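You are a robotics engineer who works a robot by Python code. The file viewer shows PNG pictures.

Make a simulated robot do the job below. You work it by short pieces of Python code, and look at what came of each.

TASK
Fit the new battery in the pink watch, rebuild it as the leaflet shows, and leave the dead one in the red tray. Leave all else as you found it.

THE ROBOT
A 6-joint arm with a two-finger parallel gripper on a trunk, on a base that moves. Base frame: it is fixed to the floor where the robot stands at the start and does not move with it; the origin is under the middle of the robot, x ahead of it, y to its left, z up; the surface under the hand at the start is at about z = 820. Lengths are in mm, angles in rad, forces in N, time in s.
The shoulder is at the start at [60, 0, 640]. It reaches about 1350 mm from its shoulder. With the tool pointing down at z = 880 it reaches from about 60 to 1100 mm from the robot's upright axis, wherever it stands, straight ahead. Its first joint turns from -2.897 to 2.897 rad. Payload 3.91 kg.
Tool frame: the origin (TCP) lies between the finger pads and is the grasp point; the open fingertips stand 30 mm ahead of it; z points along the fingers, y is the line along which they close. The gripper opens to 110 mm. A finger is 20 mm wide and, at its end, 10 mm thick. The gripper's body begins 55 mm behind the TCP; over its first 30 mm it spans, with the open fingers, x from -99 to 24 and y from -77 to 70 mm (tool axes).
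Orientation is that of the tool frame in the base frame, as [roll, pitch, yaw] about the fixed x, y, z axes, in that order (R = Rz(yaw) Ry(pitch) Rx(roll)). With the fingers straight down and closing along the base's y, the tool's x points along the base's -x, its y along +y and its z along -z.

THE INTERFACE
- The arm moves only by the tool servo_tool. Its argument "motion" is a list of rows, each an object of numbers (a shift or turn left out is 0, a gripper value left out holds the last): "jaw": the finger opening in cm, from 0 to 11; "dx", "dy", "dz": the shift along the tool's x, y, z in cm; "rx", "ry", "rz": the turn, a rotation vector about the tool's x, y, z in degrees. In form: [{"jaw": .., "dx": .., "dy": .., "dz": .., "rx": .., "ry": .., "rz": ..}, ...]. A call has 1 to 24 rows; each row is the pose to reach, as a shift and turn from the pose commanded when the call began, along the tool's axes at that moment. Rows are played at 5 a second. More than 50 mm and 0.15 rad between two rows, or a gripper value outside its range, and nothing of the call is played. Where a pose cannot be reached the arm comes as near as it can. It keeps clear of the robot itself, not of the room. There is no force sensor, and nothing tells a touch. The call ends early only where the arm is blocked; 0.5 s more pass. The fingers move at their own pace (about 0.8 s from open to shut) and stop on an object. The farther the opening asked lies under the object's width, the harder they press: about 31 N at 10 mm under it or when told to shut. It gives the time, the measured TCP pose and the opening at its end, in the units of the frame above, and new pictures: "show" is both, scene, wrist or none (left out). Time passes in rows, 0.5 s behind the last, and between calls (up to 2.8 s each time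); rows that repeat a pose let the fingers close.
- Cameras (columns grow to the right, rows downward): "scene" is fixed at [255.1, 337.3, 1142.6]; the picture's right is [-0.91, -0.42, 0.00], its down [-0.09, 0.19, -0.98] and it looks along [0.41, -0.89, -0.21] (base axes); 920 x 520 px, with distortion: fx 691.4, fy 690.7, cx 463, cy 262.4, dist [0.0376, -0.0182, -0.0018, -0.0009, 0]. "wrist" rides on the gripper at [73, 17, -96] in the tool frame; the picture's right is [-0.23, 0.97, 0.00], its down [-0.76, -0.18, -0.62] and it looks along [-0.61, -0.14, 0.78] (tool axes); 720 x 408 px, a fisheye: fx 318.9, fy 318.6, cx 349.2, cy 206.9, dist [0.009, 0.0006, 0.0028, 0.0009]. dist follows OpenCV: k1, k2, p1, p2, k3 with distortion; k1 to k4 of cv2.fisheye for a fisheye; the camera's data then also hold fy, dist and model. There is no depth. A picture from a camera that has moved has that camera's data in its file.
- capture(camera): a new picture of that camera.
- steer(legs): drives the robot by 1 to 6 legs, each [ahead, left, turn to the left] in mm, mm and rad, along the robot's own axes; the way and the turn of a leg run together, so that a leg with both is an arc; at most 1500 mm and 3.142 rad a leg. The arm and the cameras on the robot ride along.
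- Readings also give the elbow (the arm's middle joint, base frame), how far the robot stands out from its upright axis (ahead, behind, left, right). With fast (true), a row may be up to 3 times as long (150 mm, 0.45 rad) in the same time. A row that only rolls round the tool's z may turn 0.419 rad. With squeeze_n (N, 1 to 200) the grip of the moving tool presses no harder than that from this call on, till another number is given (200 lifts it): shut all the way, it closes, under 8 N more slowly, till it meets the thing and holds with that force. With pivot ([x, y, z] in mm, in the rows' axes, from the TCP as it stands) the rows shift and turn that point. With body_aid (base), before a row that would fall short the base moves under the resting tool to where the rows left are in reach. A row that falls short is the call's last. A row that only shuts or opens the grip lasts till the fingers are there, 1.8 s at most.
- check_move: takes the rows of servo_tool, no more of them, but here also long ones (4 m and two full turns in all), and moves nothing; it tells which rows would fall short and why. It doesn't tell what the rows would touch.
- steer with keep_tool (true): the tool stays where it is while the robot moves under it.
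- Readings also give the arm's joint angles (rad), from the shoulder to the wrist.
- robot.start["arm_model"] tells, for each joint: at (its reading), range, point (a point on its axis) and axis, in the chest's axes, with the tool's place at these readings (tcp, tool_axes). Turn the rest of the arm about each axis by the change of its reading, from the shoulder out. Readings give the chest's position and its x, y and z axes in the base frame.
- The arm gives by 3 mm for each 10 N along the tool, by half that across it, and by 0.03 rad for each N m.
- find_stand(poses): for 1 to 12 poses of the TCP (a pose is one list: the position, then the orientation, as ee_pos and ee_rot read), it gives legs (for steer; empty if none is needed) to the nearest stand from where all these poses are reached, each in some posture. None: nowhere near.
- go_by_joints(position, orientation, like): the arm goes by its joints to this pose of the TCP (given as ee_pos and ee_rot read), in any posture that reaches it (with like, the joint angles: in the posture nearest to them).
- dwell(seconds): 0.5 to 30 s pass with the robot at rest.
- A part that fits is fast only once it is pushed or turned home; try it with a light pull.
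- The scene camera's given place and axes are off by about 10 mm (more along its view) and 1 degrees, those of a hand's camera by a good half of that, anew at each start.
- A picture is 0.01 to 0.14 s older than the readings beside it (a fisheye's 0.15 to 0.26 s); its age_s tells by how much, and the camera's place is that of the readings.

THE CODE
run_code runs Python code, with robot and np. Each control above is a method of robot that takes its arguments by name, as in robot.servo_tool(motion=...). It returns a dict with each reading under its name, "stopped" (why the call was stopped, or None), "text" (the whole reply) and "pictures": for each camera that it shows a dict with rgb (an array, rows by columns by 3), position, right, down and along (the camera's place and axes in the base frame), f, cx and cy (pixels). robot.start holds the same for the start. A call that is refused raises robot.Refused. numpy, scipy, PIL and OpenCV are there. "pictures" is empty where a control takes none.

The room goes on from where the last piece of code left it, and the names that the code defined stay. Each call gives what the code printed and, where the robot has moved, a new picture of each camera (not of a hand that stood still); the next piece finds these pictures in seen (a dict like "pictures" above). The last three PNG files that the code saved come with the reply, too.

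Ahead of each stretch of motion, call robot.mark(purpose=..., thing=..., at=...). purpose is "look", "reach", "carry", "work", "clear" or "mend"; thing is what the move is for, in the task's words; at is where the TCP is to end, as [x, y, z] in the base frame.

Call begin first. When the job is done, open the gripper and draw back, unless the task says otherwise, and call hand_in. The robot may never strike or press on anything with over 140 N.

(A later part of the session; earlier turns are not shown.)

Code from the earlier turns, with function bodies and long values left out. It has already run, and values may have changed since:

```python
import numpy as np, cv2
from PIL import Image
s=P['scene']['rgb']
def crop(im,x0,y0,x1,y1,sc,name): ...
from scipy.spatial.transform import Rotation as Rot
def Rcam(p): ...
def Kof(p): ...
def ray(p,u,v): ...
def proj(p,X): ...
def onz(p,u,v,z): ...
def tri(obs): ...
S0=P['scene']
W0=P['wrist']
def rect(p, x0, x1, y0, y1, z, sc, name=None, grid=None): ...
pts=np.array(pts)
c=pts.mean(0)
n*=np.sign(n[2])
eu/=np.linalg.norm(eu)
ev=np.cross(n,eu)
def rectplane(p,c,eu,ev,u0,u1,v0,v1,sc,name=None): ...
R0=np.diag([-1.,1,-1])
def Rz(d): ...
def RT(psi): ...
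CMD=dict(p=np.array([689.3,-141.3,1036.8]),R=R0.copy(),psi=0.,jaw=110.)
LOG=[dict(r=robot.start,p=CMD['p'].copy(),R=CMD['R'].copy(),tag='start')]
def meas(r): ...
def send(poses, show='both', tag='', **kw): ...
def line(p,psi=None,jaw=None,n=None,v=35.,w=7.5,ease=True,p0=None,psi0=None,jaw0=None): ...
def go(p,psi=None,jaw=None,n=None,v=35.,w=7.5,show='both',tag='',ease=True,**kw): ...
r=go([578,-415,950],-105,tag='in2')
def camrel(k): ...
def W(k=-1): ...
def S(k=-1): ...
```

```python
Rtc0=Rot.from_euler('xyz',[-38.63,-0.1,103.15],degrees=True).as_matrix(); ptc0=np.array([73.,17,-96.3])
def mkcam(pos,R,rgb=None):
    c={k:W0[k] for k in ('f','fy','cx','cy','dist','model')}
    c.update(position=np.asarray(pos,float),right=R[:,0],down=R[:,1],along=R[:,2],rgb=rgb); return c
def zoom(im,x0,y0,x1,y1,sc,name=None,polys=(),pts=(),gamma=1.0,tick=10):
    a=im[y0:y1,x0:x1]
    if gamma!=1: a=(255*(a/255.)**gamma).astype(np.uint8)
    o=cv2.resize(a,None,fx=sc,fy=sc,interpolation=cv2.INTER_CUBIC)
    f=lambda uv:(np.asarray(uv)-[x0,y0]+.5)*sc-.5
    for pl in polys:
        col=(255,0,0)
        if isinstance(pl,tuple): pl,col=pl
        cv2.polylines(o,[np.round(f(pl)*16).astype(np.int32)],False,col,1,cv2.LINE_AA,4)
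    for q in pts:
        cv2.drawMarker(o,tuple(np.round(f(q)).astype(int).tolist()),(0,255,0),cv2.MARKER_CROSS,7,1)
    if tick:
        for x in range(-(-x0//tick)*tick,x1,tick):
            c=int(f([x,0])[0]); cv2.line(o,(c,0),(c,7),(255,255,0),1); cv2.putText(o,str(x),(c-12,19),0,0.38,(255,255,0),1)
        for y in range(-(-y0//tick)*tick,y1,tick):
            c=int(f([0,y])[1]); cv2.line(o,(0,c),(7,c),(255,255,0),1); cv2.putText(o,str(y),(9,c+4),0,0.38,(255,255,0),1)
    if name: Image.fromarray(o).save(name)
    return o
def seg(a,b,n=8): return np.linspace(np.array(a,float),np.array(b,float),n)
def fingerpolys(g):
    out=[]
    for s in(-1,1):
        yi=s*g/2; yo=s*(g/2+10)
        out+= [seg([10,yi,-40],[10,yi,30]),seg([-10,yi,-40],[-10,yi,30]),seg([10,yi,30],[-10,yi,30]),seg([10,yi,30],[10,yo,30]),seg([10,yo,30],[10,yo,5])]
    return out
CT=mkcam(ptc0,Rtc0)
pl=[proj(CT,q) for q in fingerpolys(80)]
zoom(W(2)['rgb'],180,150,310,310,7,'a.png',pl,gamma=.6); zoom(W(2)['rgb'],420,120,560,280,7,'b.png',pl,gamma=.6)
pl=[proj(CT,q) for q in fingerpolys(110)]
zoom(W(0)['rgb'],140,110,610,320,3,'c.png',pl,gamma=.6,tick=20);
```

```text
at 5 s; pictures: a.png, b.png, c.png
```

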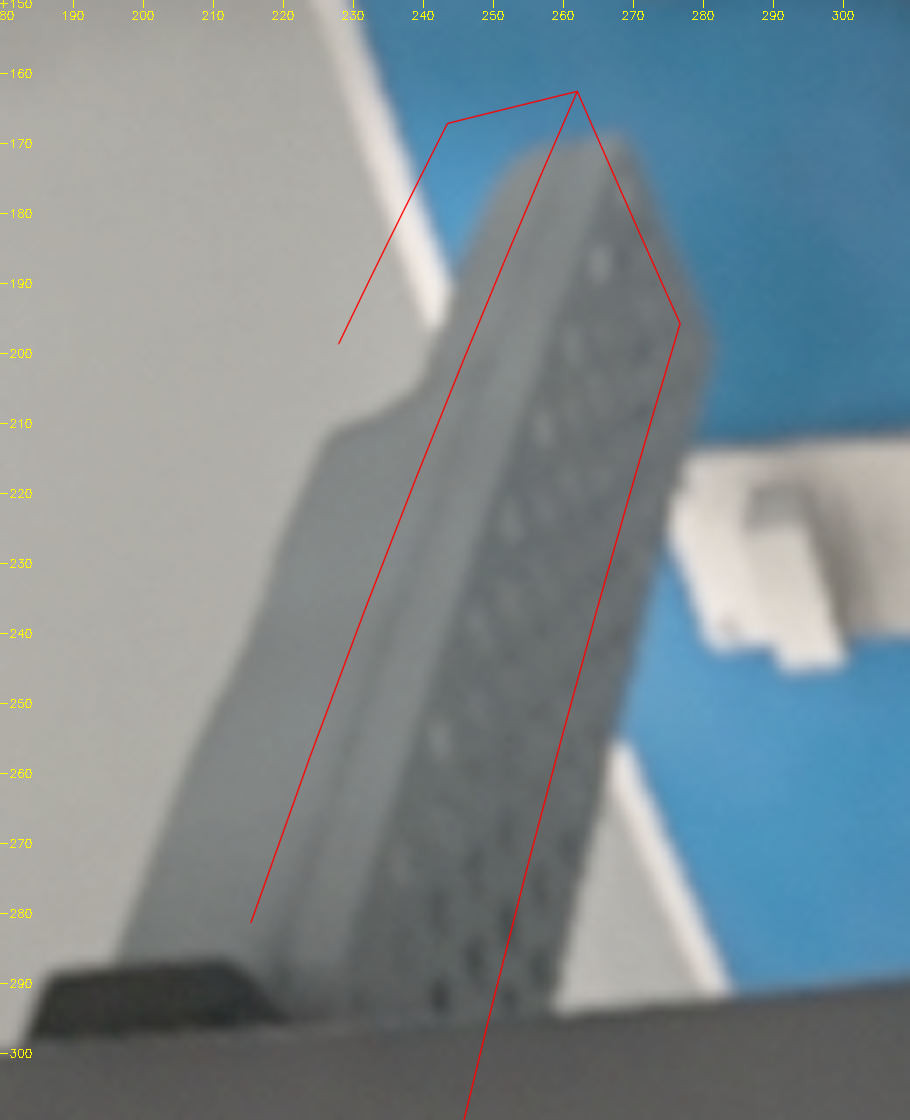

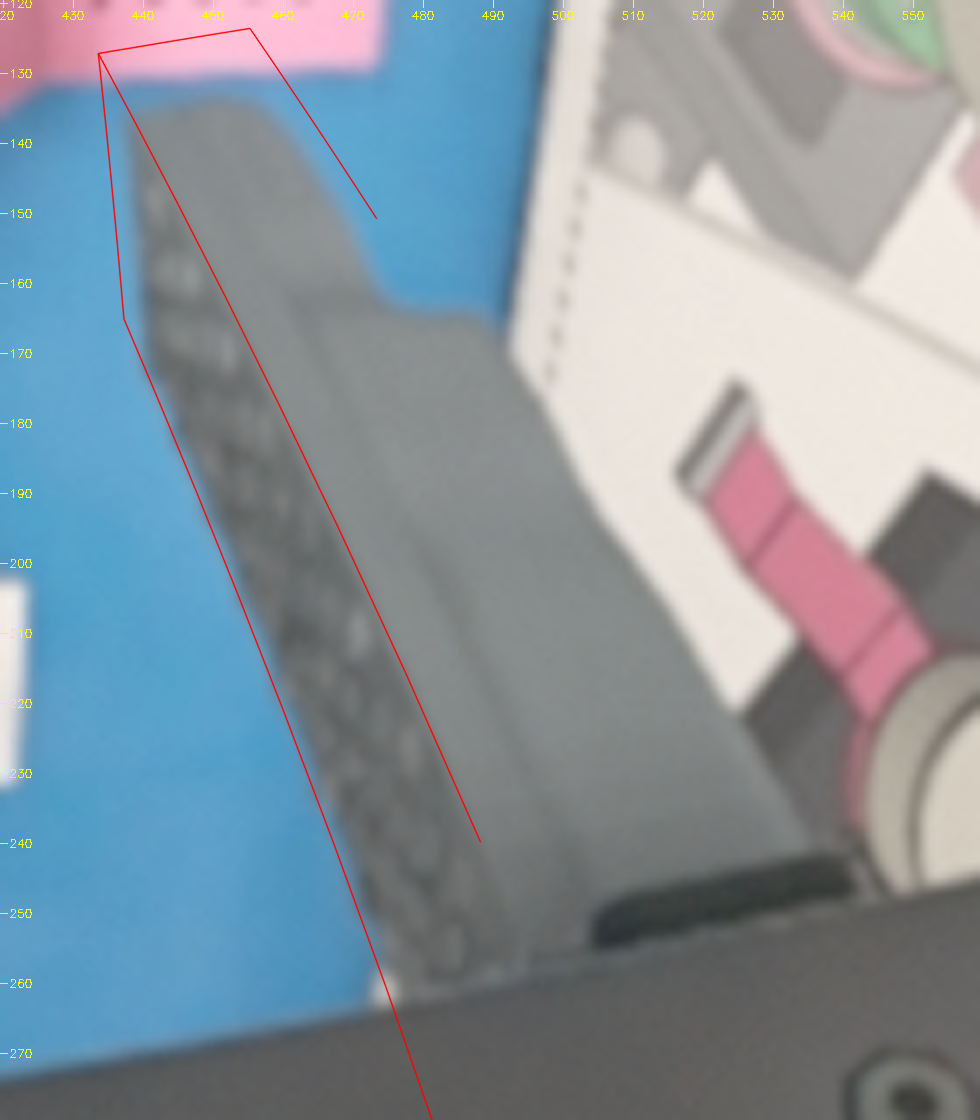

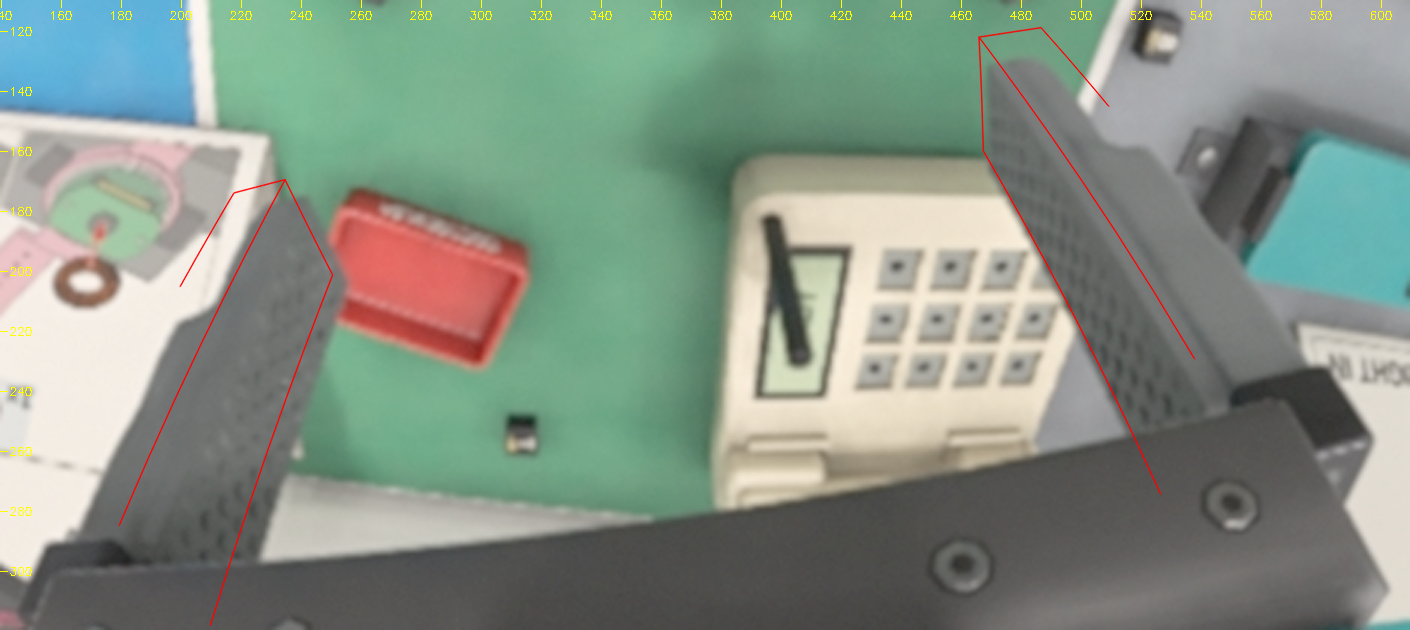

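```python
zoom(W(2)['rgb'],220,0,490,255,5,'a.png',gamma=.8); zoom(W(1)['rgb'],135,0,410,240,5,'b.png',gamma=.8); zoom(W(0)['rgb'],10,0,240,165,6,'c.png',gamma=.8);
```

```text
at 5 s; pictures: a.png, b.png, c.png
```

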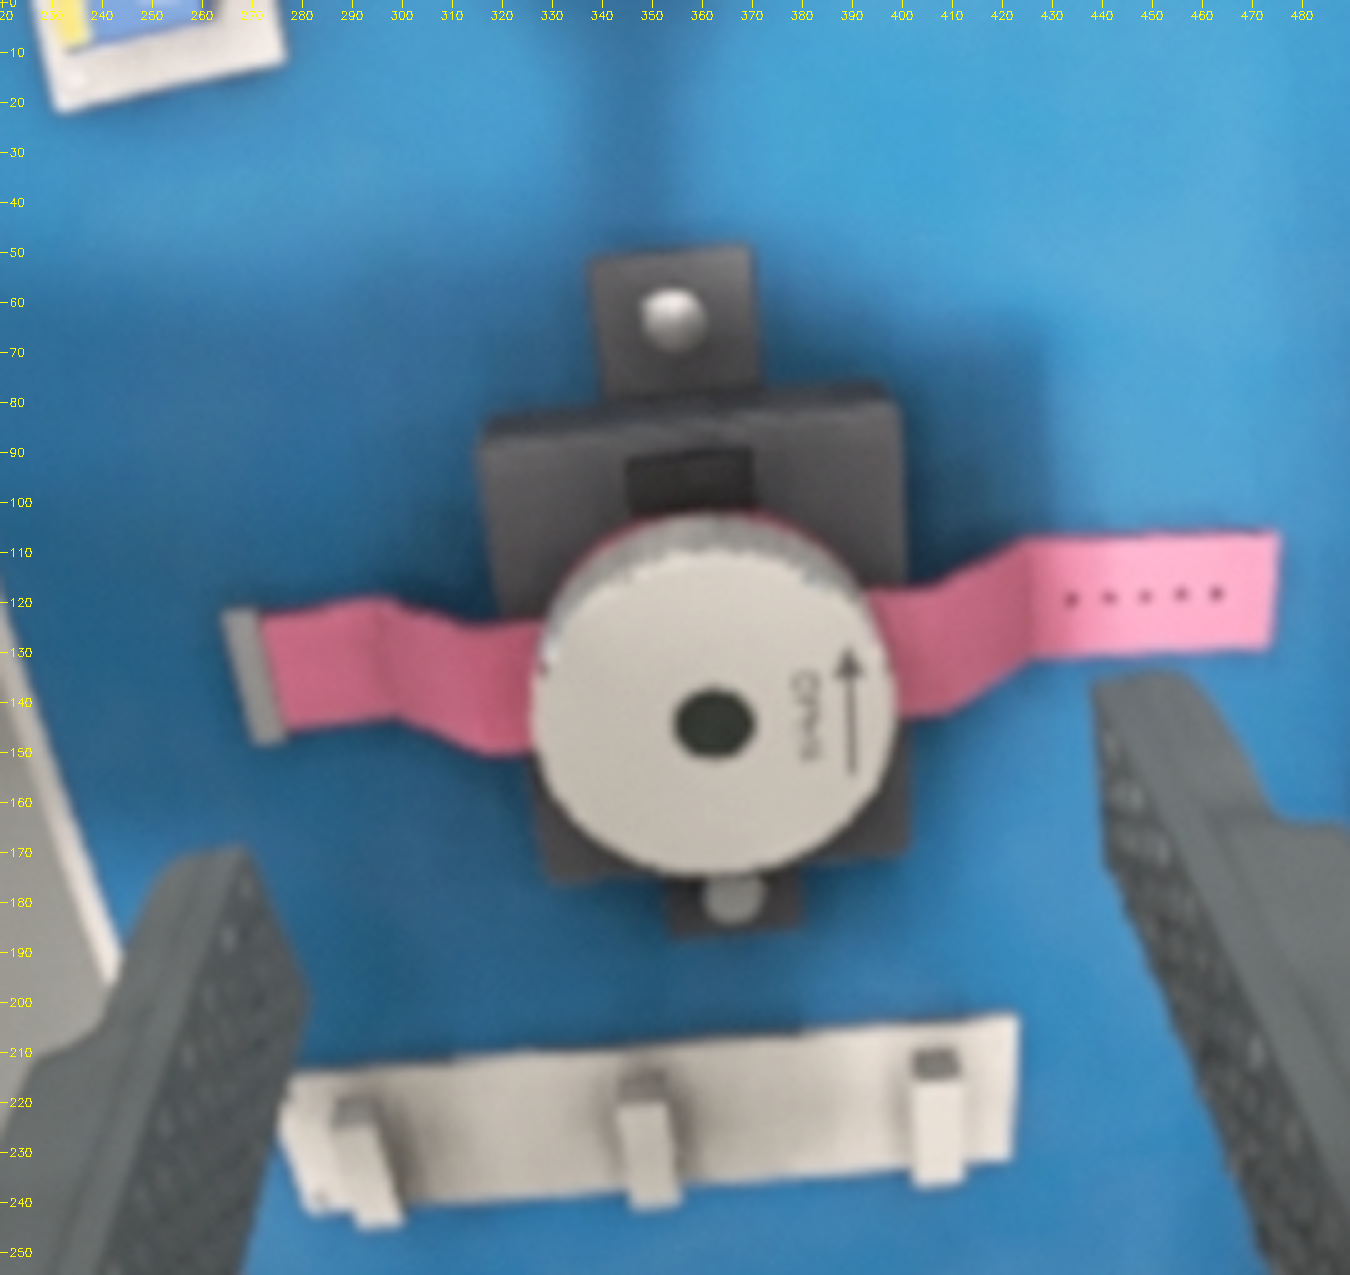

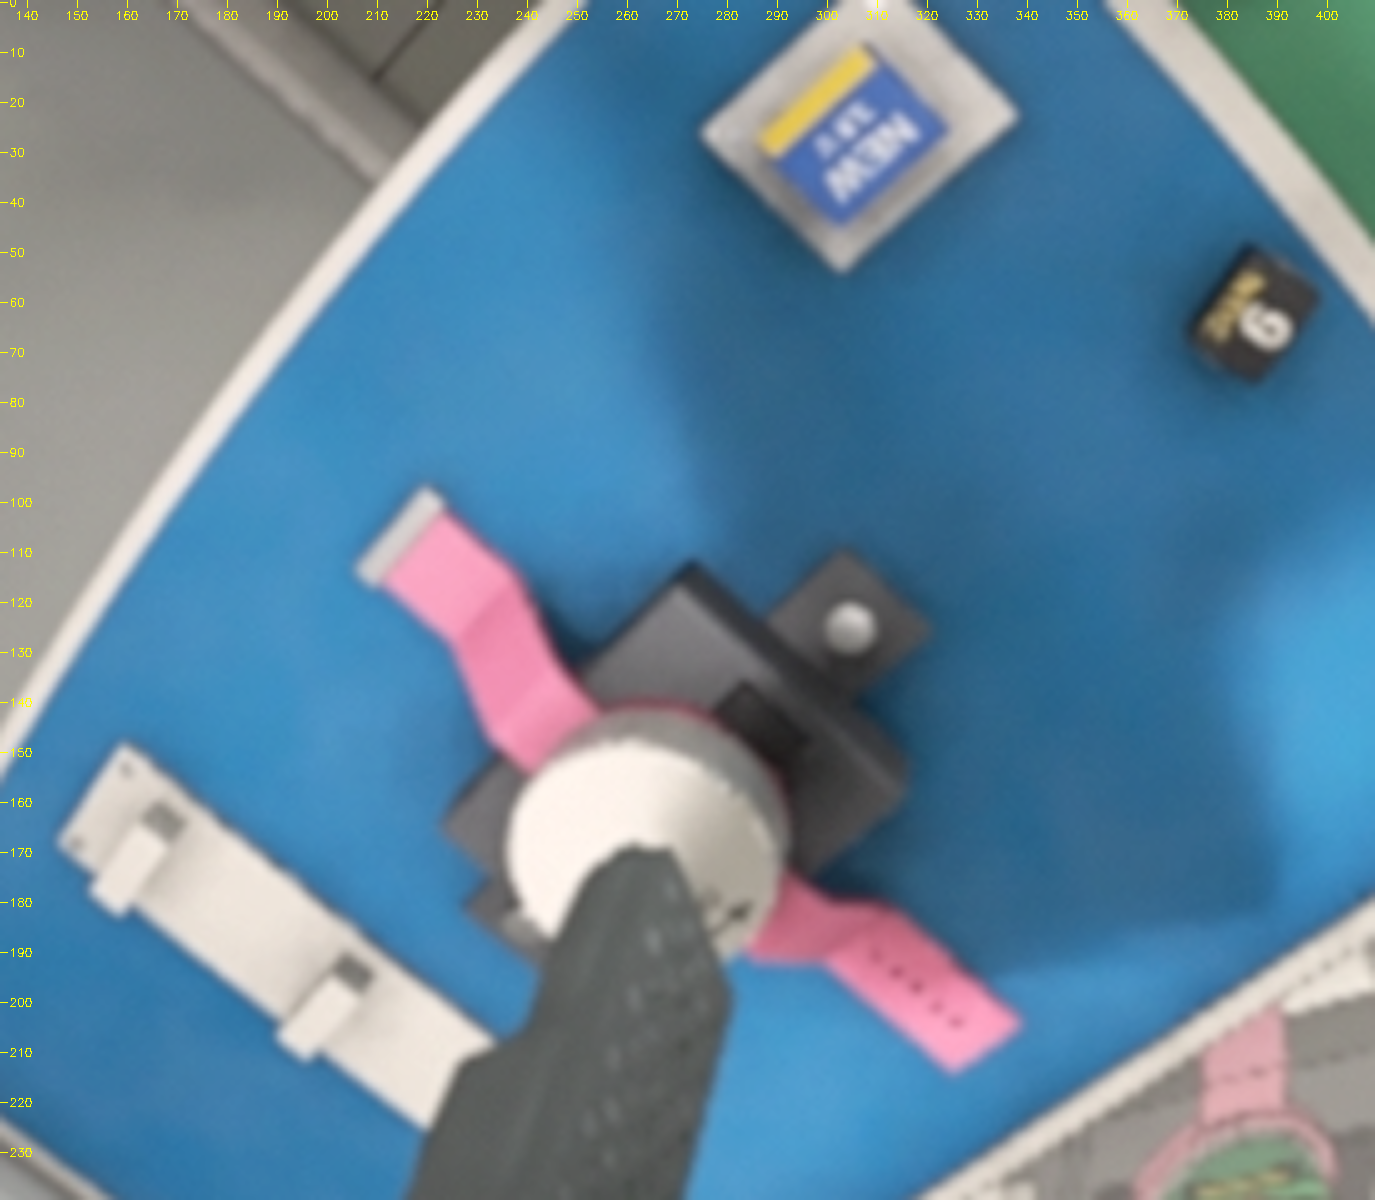

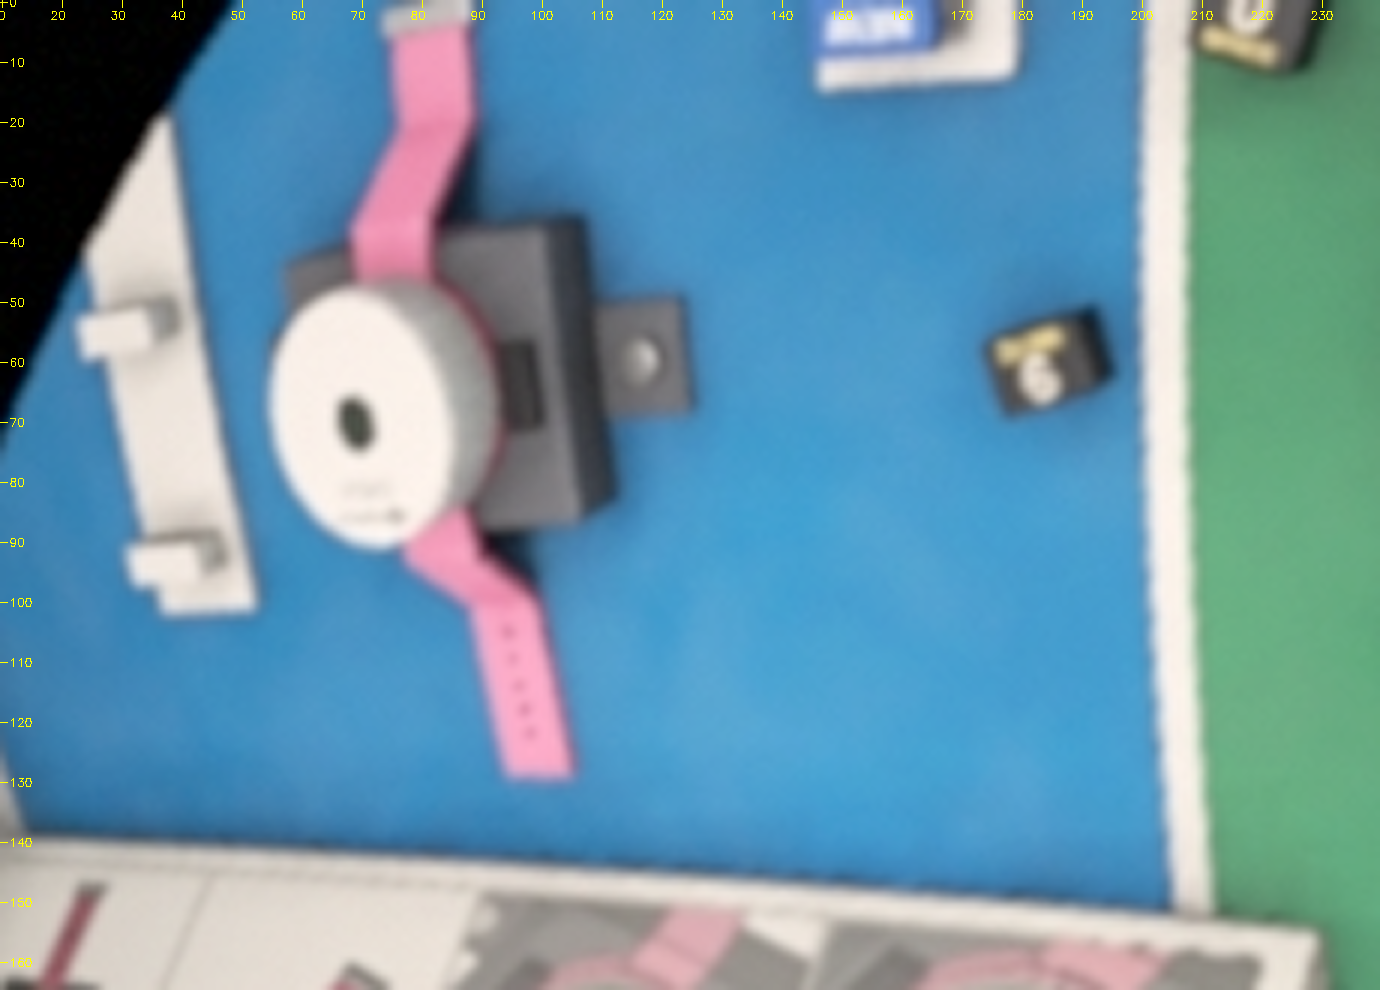

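```python
from scipy.optimize import least_squares
OBS={}
def addobs(k,x0,y0,sc,d):
    for n,(u,v) in d.items(): OBS.setdefault(k,{})[n]=np.array([x0+(u+.5)/sc-.5,y0+(v+.5)/sc-.5])
addobs(2,220,0,5,dict(cap=(714,723),scL=(674,319),scR=(735,897),h1=(1072,600),h3=(1145,597),h5=(1217,594),seL=(1280,532),seR=(1270,648),buL=(222,610),buR=(253,745),hNL=(477,438),hFL=(902,401),hNR=(550,886),hFR=(909,852),tNL=(589,259),tFL=(751,244),rFL=(1019,1015),rFR=(1010,1160),rNR=(307,1215),
 fFL=(963,1080),fNL=(912,1082),fFR=(962,1184),fNR=(914,1188),mNL=(617,1104),mFL=(668,1101),mNR=(632,1210),mFR=(681,1206),nNL=(333,1128),nFL=(380,1125),nNR=(358,1229),nFR=(405,1225),bNR=(57,115),bFR=(287,62),BNR=(66,52),BFR=(215,18)))
addobs(1,135,0,5,dict(scL=(851,628),h1=(877,957),h3=(917,987),h5=(957,1021),seL=(1023,1023),seR=(954,1074),buL=(426,484),buR=(354,570),hNL=(673,585),hFL=(908,790),hNR=(440,826),tNL=(845,549),tFL=(933,630),rNR=(56,841),rNL=(124,741),mNL=(329,972),mFL=(361,995),mNR=(275,1041),mFR=(305,1063),nNL=(141,821),nFL=(170,843),nNR=(89,895),nFR=(119,917),bNR=(700,132),bFR=(842,274),bFL=(1021,115),BNR=(757,138),BFR=(839,227),BFL=(950,129),BNL=(863,44)))
addobs(0,10,0,6,dict(cap=(356,423),scL=(640,360),h1=(508,631),h3=(519,686),h5=(531,734),seL=(575,777),seR=(506,777),hNL=(543,224),hFL=(582,520),hNR=(284,263),tNL=(684,296),tFL=(696,411),rFL=(259,610),rFR=(161,615),fNL=(193,540),fFL=(200,582),fNR=(125,545),fFR=(132,589),mNL=(146,305),mFL=(153,349),mNR=(77,318),mFR=(83,361),bFR=(817,94),bFL=(1019,77),BFR=(816,62),BFL=(930,50)))
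addobs('S',420,310,6,dict(cap=(448,202),scL=(273,405),seL=(127,260),seR=(190,237),hNL=(421,378),hFL=(225,312),hNR=(668,297),tNL=(283,440),tFL=(203,411),rNL=(1040,379),rNR=(1143,330),bNR=(406,597),bFL=(122,601),BNL=(250,548),BNR=(345,517),BFL=(180,522),BFR=(272,494)))
FING=[([10,-39.95,30],(268.5,168.3)),([-10,-39.95,30],(282.5,200)),([10,39.95,30],(437,136.5)),([-10,39.95,30],(440.5,172)),([10,-54.95,30],(241,174.7)),([-10,-54.95,30],(256,205.5)),([10,54.95,30],(468.3,132)),([-10,54.95,30],(469.5,166))]
def rv(x): return Rot.from_rotvec(x).as_matrix()
def BA(sf=1.0,sp=0.7,sr=0.15,verbose=True):
    global PT,ptc,Rtc,HP,SC,CT
    views=[k for k in OBS if k!='S']
    names=sorted({n for k in OBS for n in OBS[k] if sum(n in OBS[j] for j in OBS)>=2})
    def cams(x):
        pt=ptc0+x[:3]; Rt=rv(x[3:6]/100)@Rtc0; C={}; H={}
        Rs=rv(x[9:12]/100)@Rcam(S0); C['S']=dict(S0,position=S0['position']+x[6:9],right=Rs[:,0],down=Rs[:,1],along=Rs[:,2])
        for i,k in enumerate(views):
            e=x[12+6*i:18+6*i]; p=LOG[k]['p']+e[:3]; R=rv(e[3:]/100)@LOG[k]['R']; H[k]=(p,R); C[k]=mkcam(p+R@pt,R@Rt)
        return pt,Rt,C,H
    n0=12+6*len(views); x=np.zeros(n0); _,_,C,_=cams(x)
    X0=np.array([tri([(C[k],*OBS[k][n]) for k in OBS if n in OBS[k]])[0] for n in names])
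    idx={k:[names.index(n) for n in OBS[k] if n in names] for k in OBS}; uv={k:np.array([OBS[k][n] for n in OBS[k] if n in names]) for k in OBS}
    def res(x):
        pt,Rt,C,H=cams(x); X=x[n0:].reshape(-1,3); o=[]
        for k in OBS: o.append(((proj(C[k],X[idx[k]])-uv[k])/0.4).ravel())
        ct=mkcam(pt,Rt); o.append(((proj(ct,[f[0] for f in FING])-[f[1] for f in FING])/sf).ravel())
        o+= [x[:3]/4,x[3:6]/0.8,x[6:9]/12,x[9:12]/1.7]
        for i,k in enumerate(views):
            e=x[12+6*i:18+6*i]; s=LOG[k].get('loose',1); o+=[e[:3]/sp/s,e[3:]/(sr*1.745)/s]
        return np.concatenate(o)
    sol=least_squares(res,np.r_[x,X0.ravel()],loss='soft_l1',f_scale=1.5)
    ptc,Rtc,C,HP=cams(sol.x); SC=C['S']; CT=mkcam(ptc,Rtc); PT=dict(zip(names,sol.x[n0:].reshape(-1,3)))
    cov=np.linalg.inv(sol.jac.T@sol.jac); sd=np.sqrt(np.diag(cov))
    if verbose:
        print('cam',sol.x[:6].round(2),sd[:6].round(2),'scene',sol.x[6:12].round(2))
        for i,k in enumerate(views): print(k,sol.x[12+6*i:18+6*i].round(2),'rms',np.sqrt(np.mean((proj(C[k],np.array([PT[names[j]] for j in idx[k]]))-uv[k])**2)).round(2))
        print('fing',(proj(CT,[f[0] for f in FING])-[f[1] for f in FING]).round(1).tolist())
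    return sd[n0:].reshape(-1,3),names
sd,names=BA()
for n,s_ in zip(names,sd): print(n,PT[n].round(1),s_.round(1))
```

```text
cam [ 5.46 -2.99 -0.89 -0.51 -0.42 -1.09] [0.55 0.65 0.56 0.32 0.32 0.37] scene [-8.3   9.77 -6.11 -0.67 -0.06  1.33]
2 [ 0.44  0.48  0.83 -0.11  0.13 -0.08] rms 0.25
1 [-0.82 -0.5  -1.42  0.24 -0.17  0.34] rms 0.29
0 [ 0.28 -0.01  0.22 -0.07  0.05 -0.19] rms 0.23
fing [[0.3, 0.1], [0.1, 0.7], [0.3, -0.8], [-0.6, 0.1], [0.3, 0.0], [0.3, 0.2], [0.3, -1.3], [-0.4, 1.1]]
BFL [ 568.5 -299.5  830.9] [0.7 0.8 1.8]
BFR [ 560.2 -322.   829.3] [0.7 0.8 1.8]
BNL [ 550.6 -292.7  831.7] [0.7 0.8 1.9]
BNR [ 541.6 -314.1  830.9] [0.8 0.8 1.8]
bFL [ 577.9 -294.   815.4] [0.7 0.8 1.9]
bFR [ 563.2 -331.9  817.6] [0.7 0.9 2. ]
bNR [ 530.5 -319.3  815.5] [0.8 0.8 1.9]
buL [ 507.3 -399.1  816.9] [1.2 1.2 2.5]
buR [ 498.5 -421.2  818.5] [1.3 1.4 2.6]
cap [ 573.3 -438.6  850. ] [0.8 1.3 1.8]
fFL [ 577.6 -536.4  827.4] [1.2 3.3 3.4]
fFR [ 568.4 -560.   829.1] [1.3 3.9 3.7]
fNL [ 568.4 -534.   825.5] [1.2 3.1 3.2]
fNR [ 558.2 -561.8  823.7] [1.4 3.8 3.6]
h1 [ 627.8 -460.7  816. ] [0.9 1.8 2.5]
h3 [ 639.2 -465.4  815.4] [0.9 1.8 2.6]
h5 [ 650.8 -470.3  814.7] [1.  1.9 2.7]
hFL [ 615.3 -415.2  826.2] [0.8 1.3 2. ]
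hNL [ 559.5 -392.8  828.3] [0.8 1.1 1.9]
hNR [ 531.7 -464.1  827. ] [1.1 1.5 2. ]
mFL [ 525.9 -517.6  824.8] [1.4 2.6 2.8]
mFR [ 516.7 -541.5  827.1] [1.5 2.8 2.8]
mNL [ 517.1 -514.   825. ] [1.4 2.4 2.6]
mNR [ 507.8 -538.1  826.8] [1.5 2.8 2.8]
nFL [ 472.5 -500.2  821.1] [1.8 2.3 2.9]
nFR [ 464.4 -522.2  825.6] [1.9 2.6 3. ]
nNL [ 466.2 -494.   825. ] [1.8 2.2 2.8]
nNR [ 457.6 -516.   829.2] [2.  2.5 2.9]
rFL [ 590.8 -537.8  814.2] [1.1 3.3 3.5]
rFR [ 577.2 -569.5  817.9] [1.3 4.2 4. ]
rNL [ 454.6 -484.3  813.9] [1.5 1.8 2.3]
rNR [ 440.9 -518.   815.7] [1.7 2.  2.3]
scL [ 592.  -392.1  817.7] [0.8 1.1 2. ]
seL [ 664.1 -464.   814.9] [1.  1.7 2.3]
seR [ 656.4 -483.   816. ] [1.  1.9 2.4]
tFL [ 606.5 -387.3  814.9] [0.7 1.1 2. ]
tNL [ 584.8 -378.9  815.2] [0.7 1.  1.9]
at 5 s; pictures: none, as the robot has not moved
```

```python
r=go([573.3,-438.6,902],-160,jaw=72,tag='in3')
def camk(k):
    k=k%len(LOG)
    p,R=HP[k] if k in HP else (LOG[k]['p'],LOG[k]['R'])
    return mkcam(p+R@ptc,R@Rtc,W(k)['rgb'])
c=camk(3)
zoom(c['rgb'],190,0,540,300,4,'a.png',pts=[proj(c,PT[n]) for n in PT],gamma=.8,tick=20);
```

```text
3 in3 t 7.1 pos [ 572.6 -438.   902.8] err [-0.7  0.6  0.8] rot err [-0.2   0.11  0.17] grip 72.1 j7 2.084 stop None
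at 7 s; pictures: scene, wrist, a.png
```

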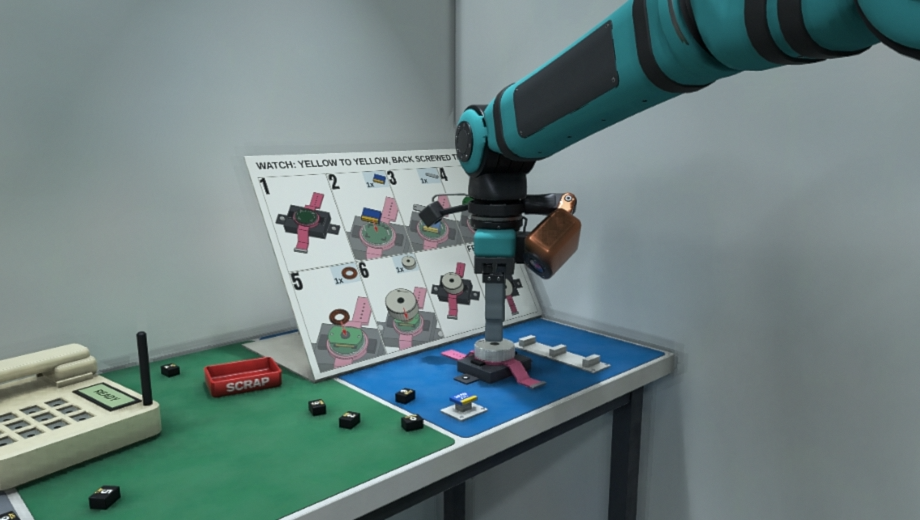

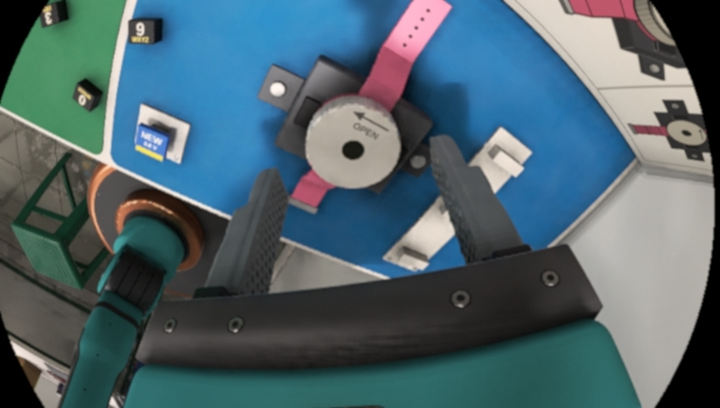

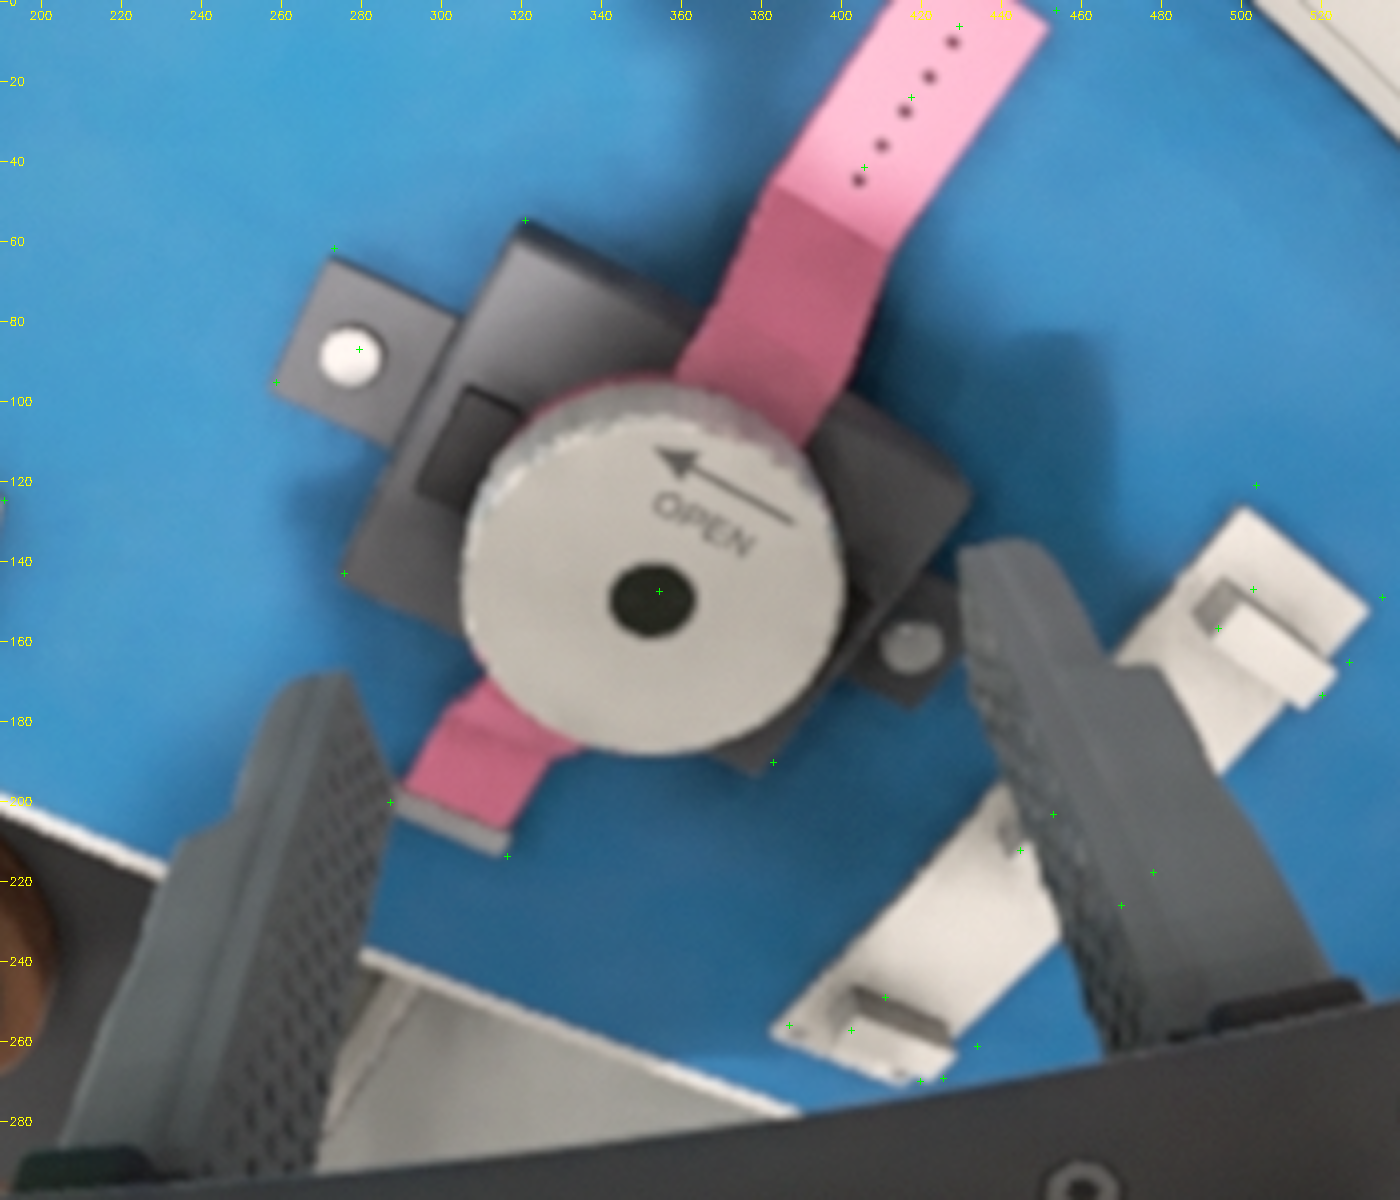

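```python
addobs(3,190,0,4,dict(cap=(652,600),scL=(350,357),scR=(913,647),h1=(859,180),h3=(905,111),h5=(953,42),seR=(1051,28),buR=(502,856),hFL=(516,236),hNL=(339,578),hNR=(756,777),hFR=(974,494),tFL=(330,258),tNL=(269,389),rFL=(1243,505),rFR=(1371,610),rNL=(768,1032),fFL=(1240,602),fNL=(1210,637),fFR=(1338,674),fNR=(1305,711),nFL=(853,1014),nFR=(956,1057)))
zoom(c['rgb'],110,80,210,180,10,'a.png',pts=[proj(c,PT[n]) for n in PT],gamma=.8,tick=10);
sd,names=BA()
for n,s_ in zip(names,sd): print(n,PT[n].round(1),s_.round(1))
```

```text
cam [ 5.73 -3.11 -1.14 -0.57 -0.44 -1.12] [0.48 0.53 0.53 0.23 0.26 0.34] scene [ -4.7    6.57 -10.24  -1.08   0.1    1.19]
2 [-0.22  0.9   0.65 -0.05  0.18 -0.34] rms 0.33
1 [-1.17 -0.33 -1.86  0.23 -0.19  0.18] rms 0.31
0 [ 0.27 -0.17  0.14 -0.05  0.06 -0.38] rms 0.24
3 [ 1.06 -0.23  0.26 -0.01  0.01  1.  ] rms 0.16
fing [[0.6, 0.2], [0.3, 0.7], [0.2, -0.7], [-0.6, 0.2], [0.6, 0.1], [0.6, 0.3], [0.1, -1.1], [-0.5, 1.2]]
BFL [ 568.1 -299.   831.4] [0.6 0.6 1.3]
BFR [ 559.9 -321.4  830. ] [0.6 0.6 1.2]
BNL [ 550.3 -292.2  832.2] [0.7 0.6 1.3]
BNR [ 541.4 -313.4  831.6] [0.7 0.6 1.2]
bFL [ 577.5 -293.6  816.1] [0.6 0.6 1.3]
bFR [ 562.8 -331.2  818.4] [0.6 0.6 1.4]
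bNR [ 530.3 -318.6  816.3] [0.7 0.6 1.3]
buL [ 507.1 -398.   817.8] [1.  0.9 2. ]
buR [ 497.5 -421.2  816.9] [1.  0.7 1.4]
cap [ 572.9 -438.   850.3] [0.7 0.7 1.2]
fFL [ 576.8 -535.3  827.8] [1.  1.4 1.7]
fFR [ 567.4 -560.2  828.3] [1.1 1.6 1.8]
fNL [ 567.5 -534.9  823.9] [1.  1.4 1.7]
fNR [ 557.7 -559.   825.6] [1.1 1.6 1.7]
h1 [ 627.1 -460.1  816.2] [0.7 0.9 1.5]
h3 [ 638.5 -464.5  816.1] [0.7 0.9 1.5]
h5 [ 649.9 -469.2  815.7] [0.7 1.  1.5]
hFL [ 614.4 -414.   827.5] [0.6 0.7 1.2]
hFR [ 586.2 -484.9  827.6] [0.9 1.  1.6]
hNL [ 559.2 -392.1  828.7] [0.7 0.6 1.2]
hNR [ 531.3 -462.1  829. ] [0.9 0.8 1.3]
mFL [ 525.3 -516.1  825.7] [1.2 2.  2.2]
mFR [ 516.2 -539.8  828.1] [1.3 2.2 2.2]
mNL [ 516.6 -512.5  825.8] [1.2 1.8 2. ]
mNR [ 507.3 -536.4  827.8] [1.3 2.2 2.3]
nFL [ 474.9 -493.9  827.7] [1.3 1.1 1.5]
nFR [ 465.2 -518.8  828.4] [1.3 1.2 1.5]
nNL [ 466.2 -492.3  826.1] [1.5 1.8 2.3]
nNR [ 457.6 -514.1  830.4] [1.7 2.1 2.4]
rFL [ 589.8 -535.8  816.2] [1.  1.4 1.8]
rFR [ 576.2 -569.6  817.3] [1.1 1.8 1.9]
rNL [ 454.9 -481.5  815.8] [1.2 1.  1.4]
rNR [ 441.3 -515.6  817.4] [1.3 1.3 1.6]
scL [ 591.5 -391.   818.8] [0.6 0.6 1.2]
scR [ 554.6 -484.9  819.8] [1.  1.  1.7]
seL [ 663.2 -463.1  815.8] [0.8 1.1 1.6]
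seR [ 655.5 -482.   816.9] [0.8 1.  1.5]
tFL [ 605.9 -386.6  815.7] [0.6 0.6 1.2]
tNL [ 584.4 -378.   816.1] [0.6 0.6 1.2]
at 7 s; pictures: a.png
```

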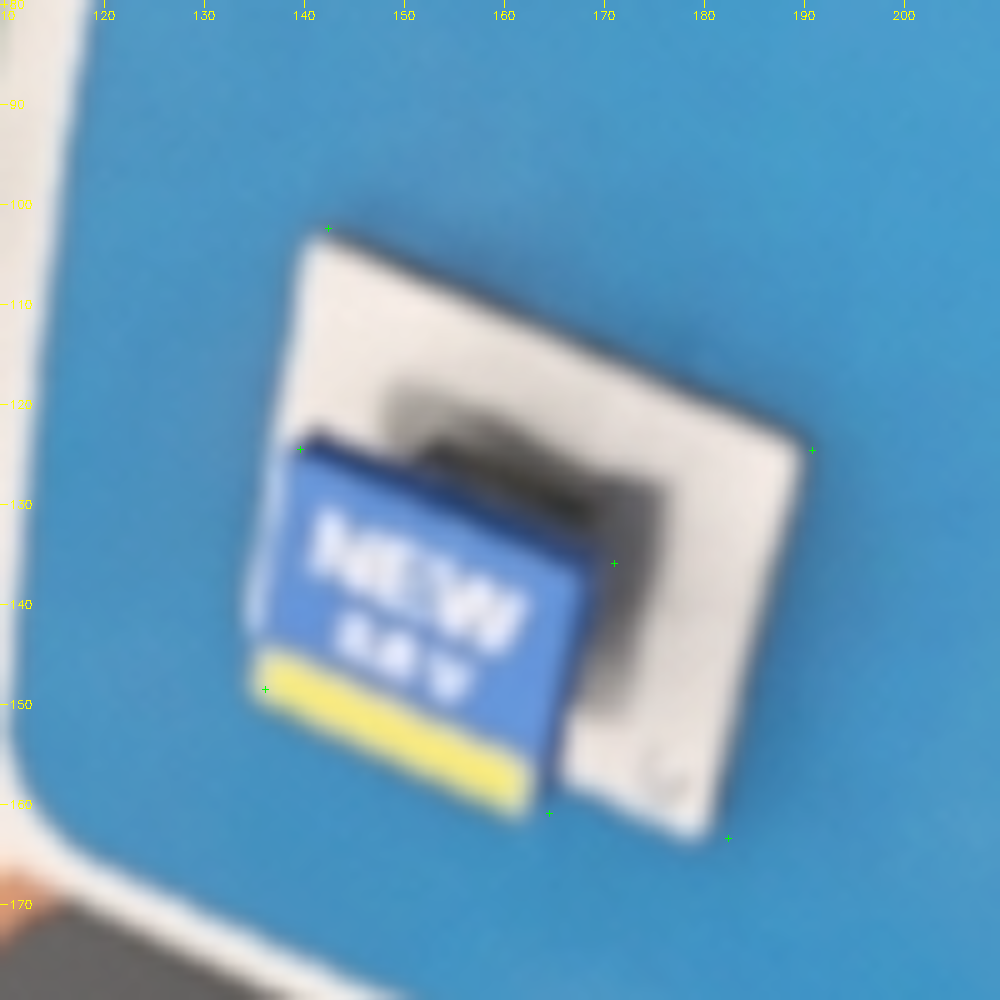

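```python
addobs(3,110,80,10,dict(bFL=(308,232),bFR=(806,447),bNR=(703,847),BFL=(293,450),BFR=(588,570),BNR=(527,824),BNL=(246,694)))
sd,names=BA(sr=0.3)
r=go([572.3,-438.1,868],jaw=64,n=3,tag='cap down')
c=camk(-1)
def circ(c0,r,n=72): 
    t=np.linspace(0,2*np.pi,n+1); return np.array(c0,float)+np.stack([r*np.cos(t),r*np.sin(t),0*t],1)
zoom(c['rgb'],240,70,480,280,6,'a.png',polys=[proj(c,circ(PT['cap'],25.5)),proj(c,circ(PT['cap'],5.5))],pts=[proj(c,PT[n]) for n in PT],gamma=.8,tick=20);
zoom(S()['rgb'],440,300,560,400,9,'b.png');
```

```text
cam [ 5.57 -3.26 -1.17 -0.62 -0.35 -1.19] [0.55 0.64 0.57 0.32 0.34 0.37] scene [-5.6   6.54 -8.25 -0.86  0.12  1.25]
2 [-0.14  0.87  0.71 -0.    0.39 -0.38] rms 0.34
1 [-1.44 -0.56 -1.26  0.44 -0.21  0.17] rms 0.31
0 [ 0.35 -0.13  0.18 -0.04  0.07 -0.48] rms 0.24
3 [ 0.88 -0.07  0.07 -0.21  0.03  1.16] rms 0.17
fing [[0.6, 0.1], [0.3, 0.7], [0.3, -0.7], [-0.6, 0.2], [0.5, 0.0], [0.5, 0.2], [0.2, -1.1], [-0.5, 1.2]]
4 cap down t 8.2 pos [ 571.  -437.1  869.9] err [-1.3  1.   1.9] rot err [-0.2   0.11  0.11] grip 64.2 j7 2.082 stop None
at 8 s; pictures: scene, wrist, a.png, b.png
```

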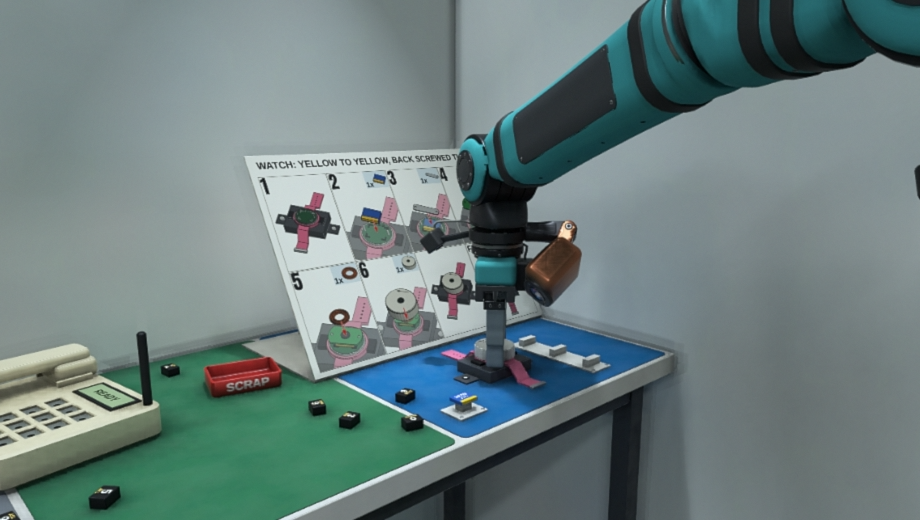

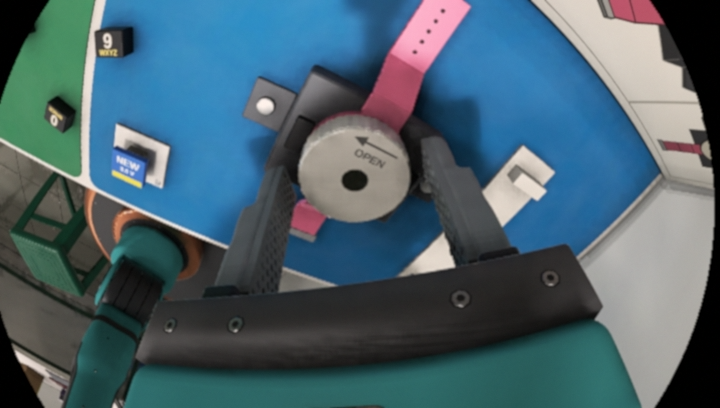

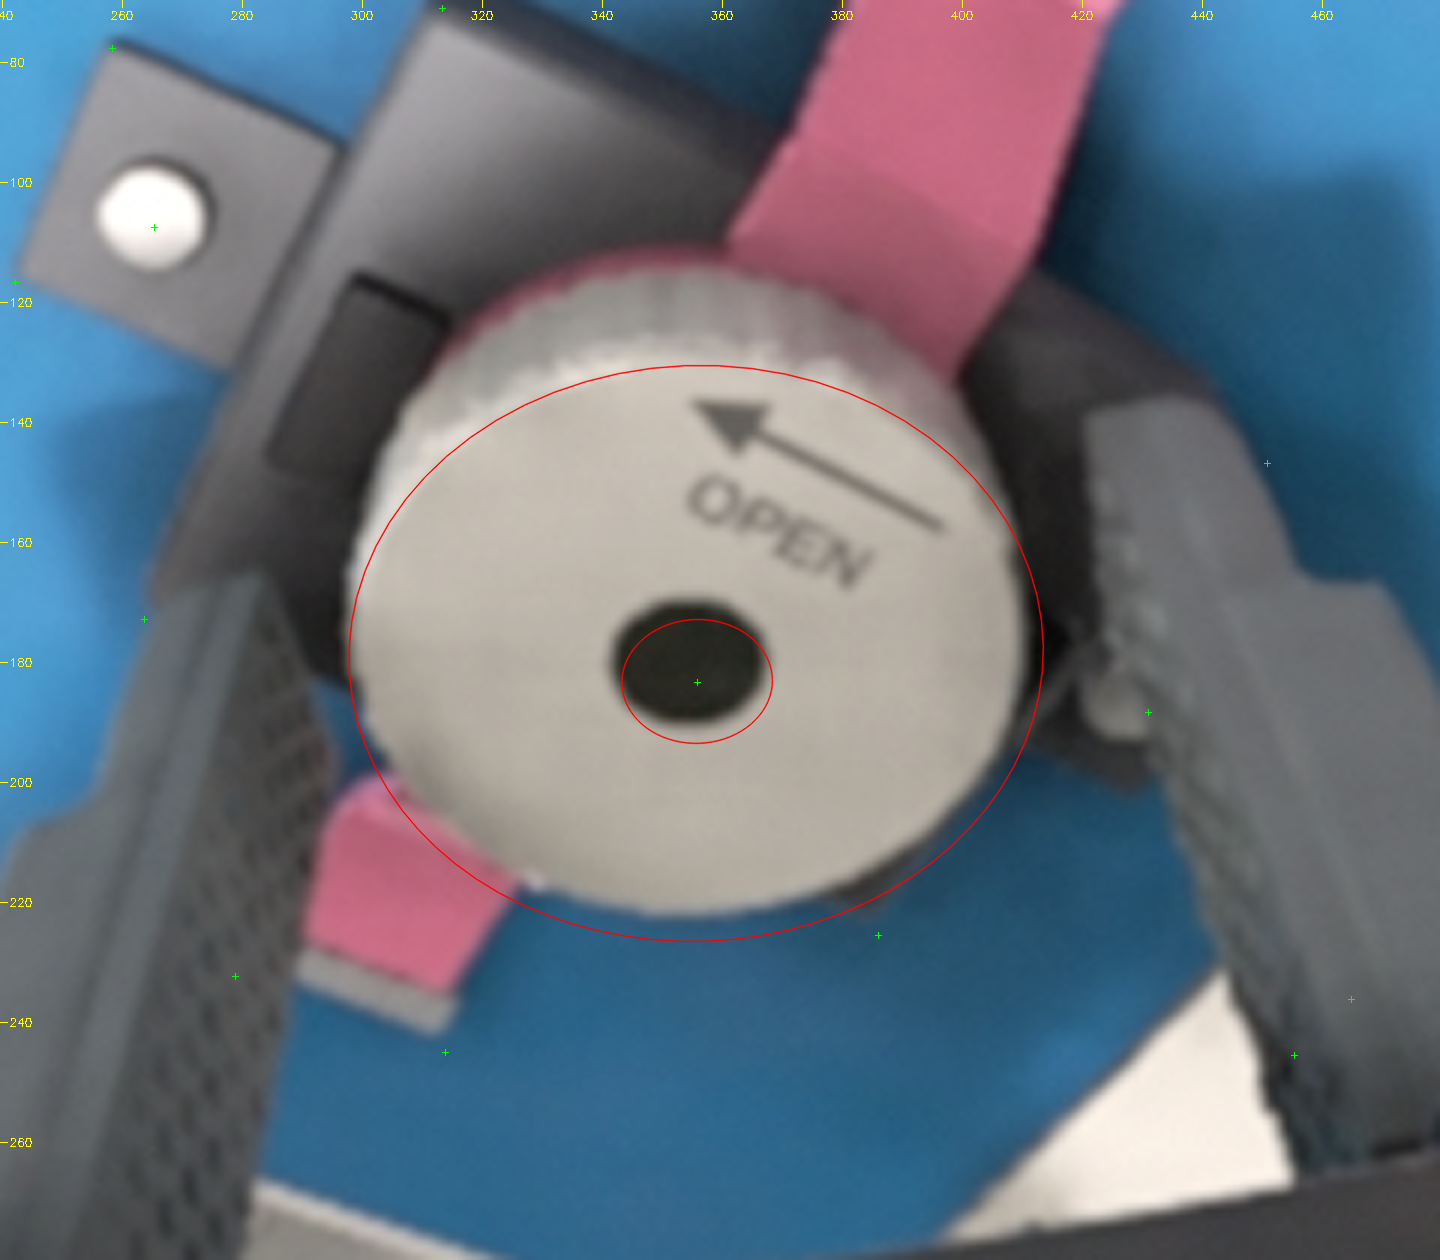

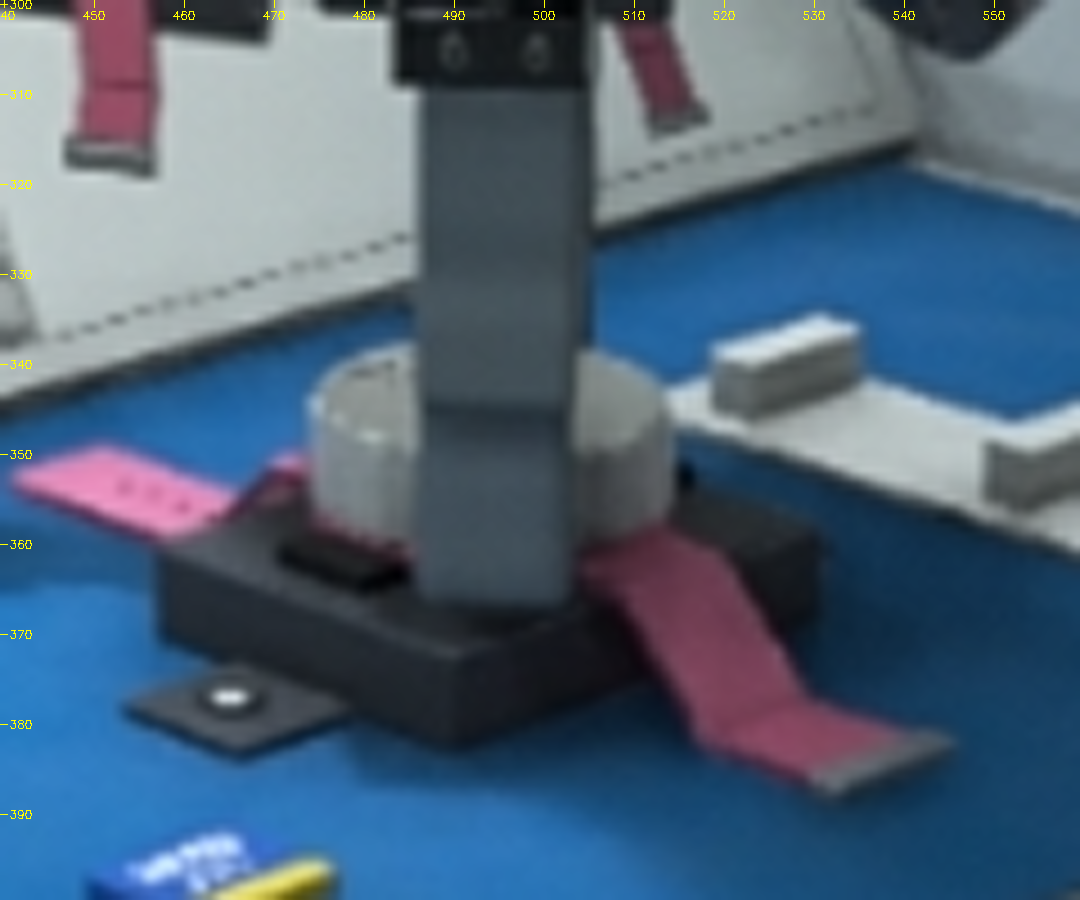

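```python
addobs(4,240,70,6,dict(cap=(690,660),scL=(152,217),tFL=(112,42),tNL=(14,272),hFL=(428,18),buR=(443,1036)))
zoom(W(4)['rgb'],390,0,570,215,6,'a.png',gamma=.8); zoom(W(4)['rgb'],90,105,190,205,10,'b.png',gamma=.8);
for k in range(5): camrel(k)
```

```text
0 rel meas [ 75.9   18.01 -96.84] rel cmd [ 75.7  18.  -97. ] rot rel cmd [-3.8520e+01 -4.0000e-02  1.0319e+02] rot rel meas [-3.8640e+01 -5.0000e-02  1.0315e+02]
1 rel meas [ 73.87  16.97 -96.35] rel cmd [ 74.23  14.37 -96.2 ] rot rel cmd [-3.8630e+01 -7.0000e-02  1.0326e+02] rot rel meas [-38.6   -0.17 103.2 ]
2 rel meas [ 70.77  18.18 -97.29] rel cmd [ 71.56  15.92 -98.8 ] rot rel cmd [-38.8   -0.21 103.19] rot rel meas [-3.8650e+01 -9.0000e-02  1.0308e+02]
3 rel meas [ 71.37  17.19 -95.67] rel cmd [ 71.25  15.93 -96.3 ] rot rel cmd [-38.76   0.2  103.11] rot rel meas [-3.8630e+01  2.0000e-02  1.0328e+02]
4 rel meas [ 71.63  17.32 -95.37] rel cmd [ 71.07  15.54 -97.1 ] rot rel cmd [-38.68   0.11 103.  ] rot rel meas [-3.8540e+01 -7.0000e-02  1.0311e+02]
at 8 s; pictures: a.png, b.png
```

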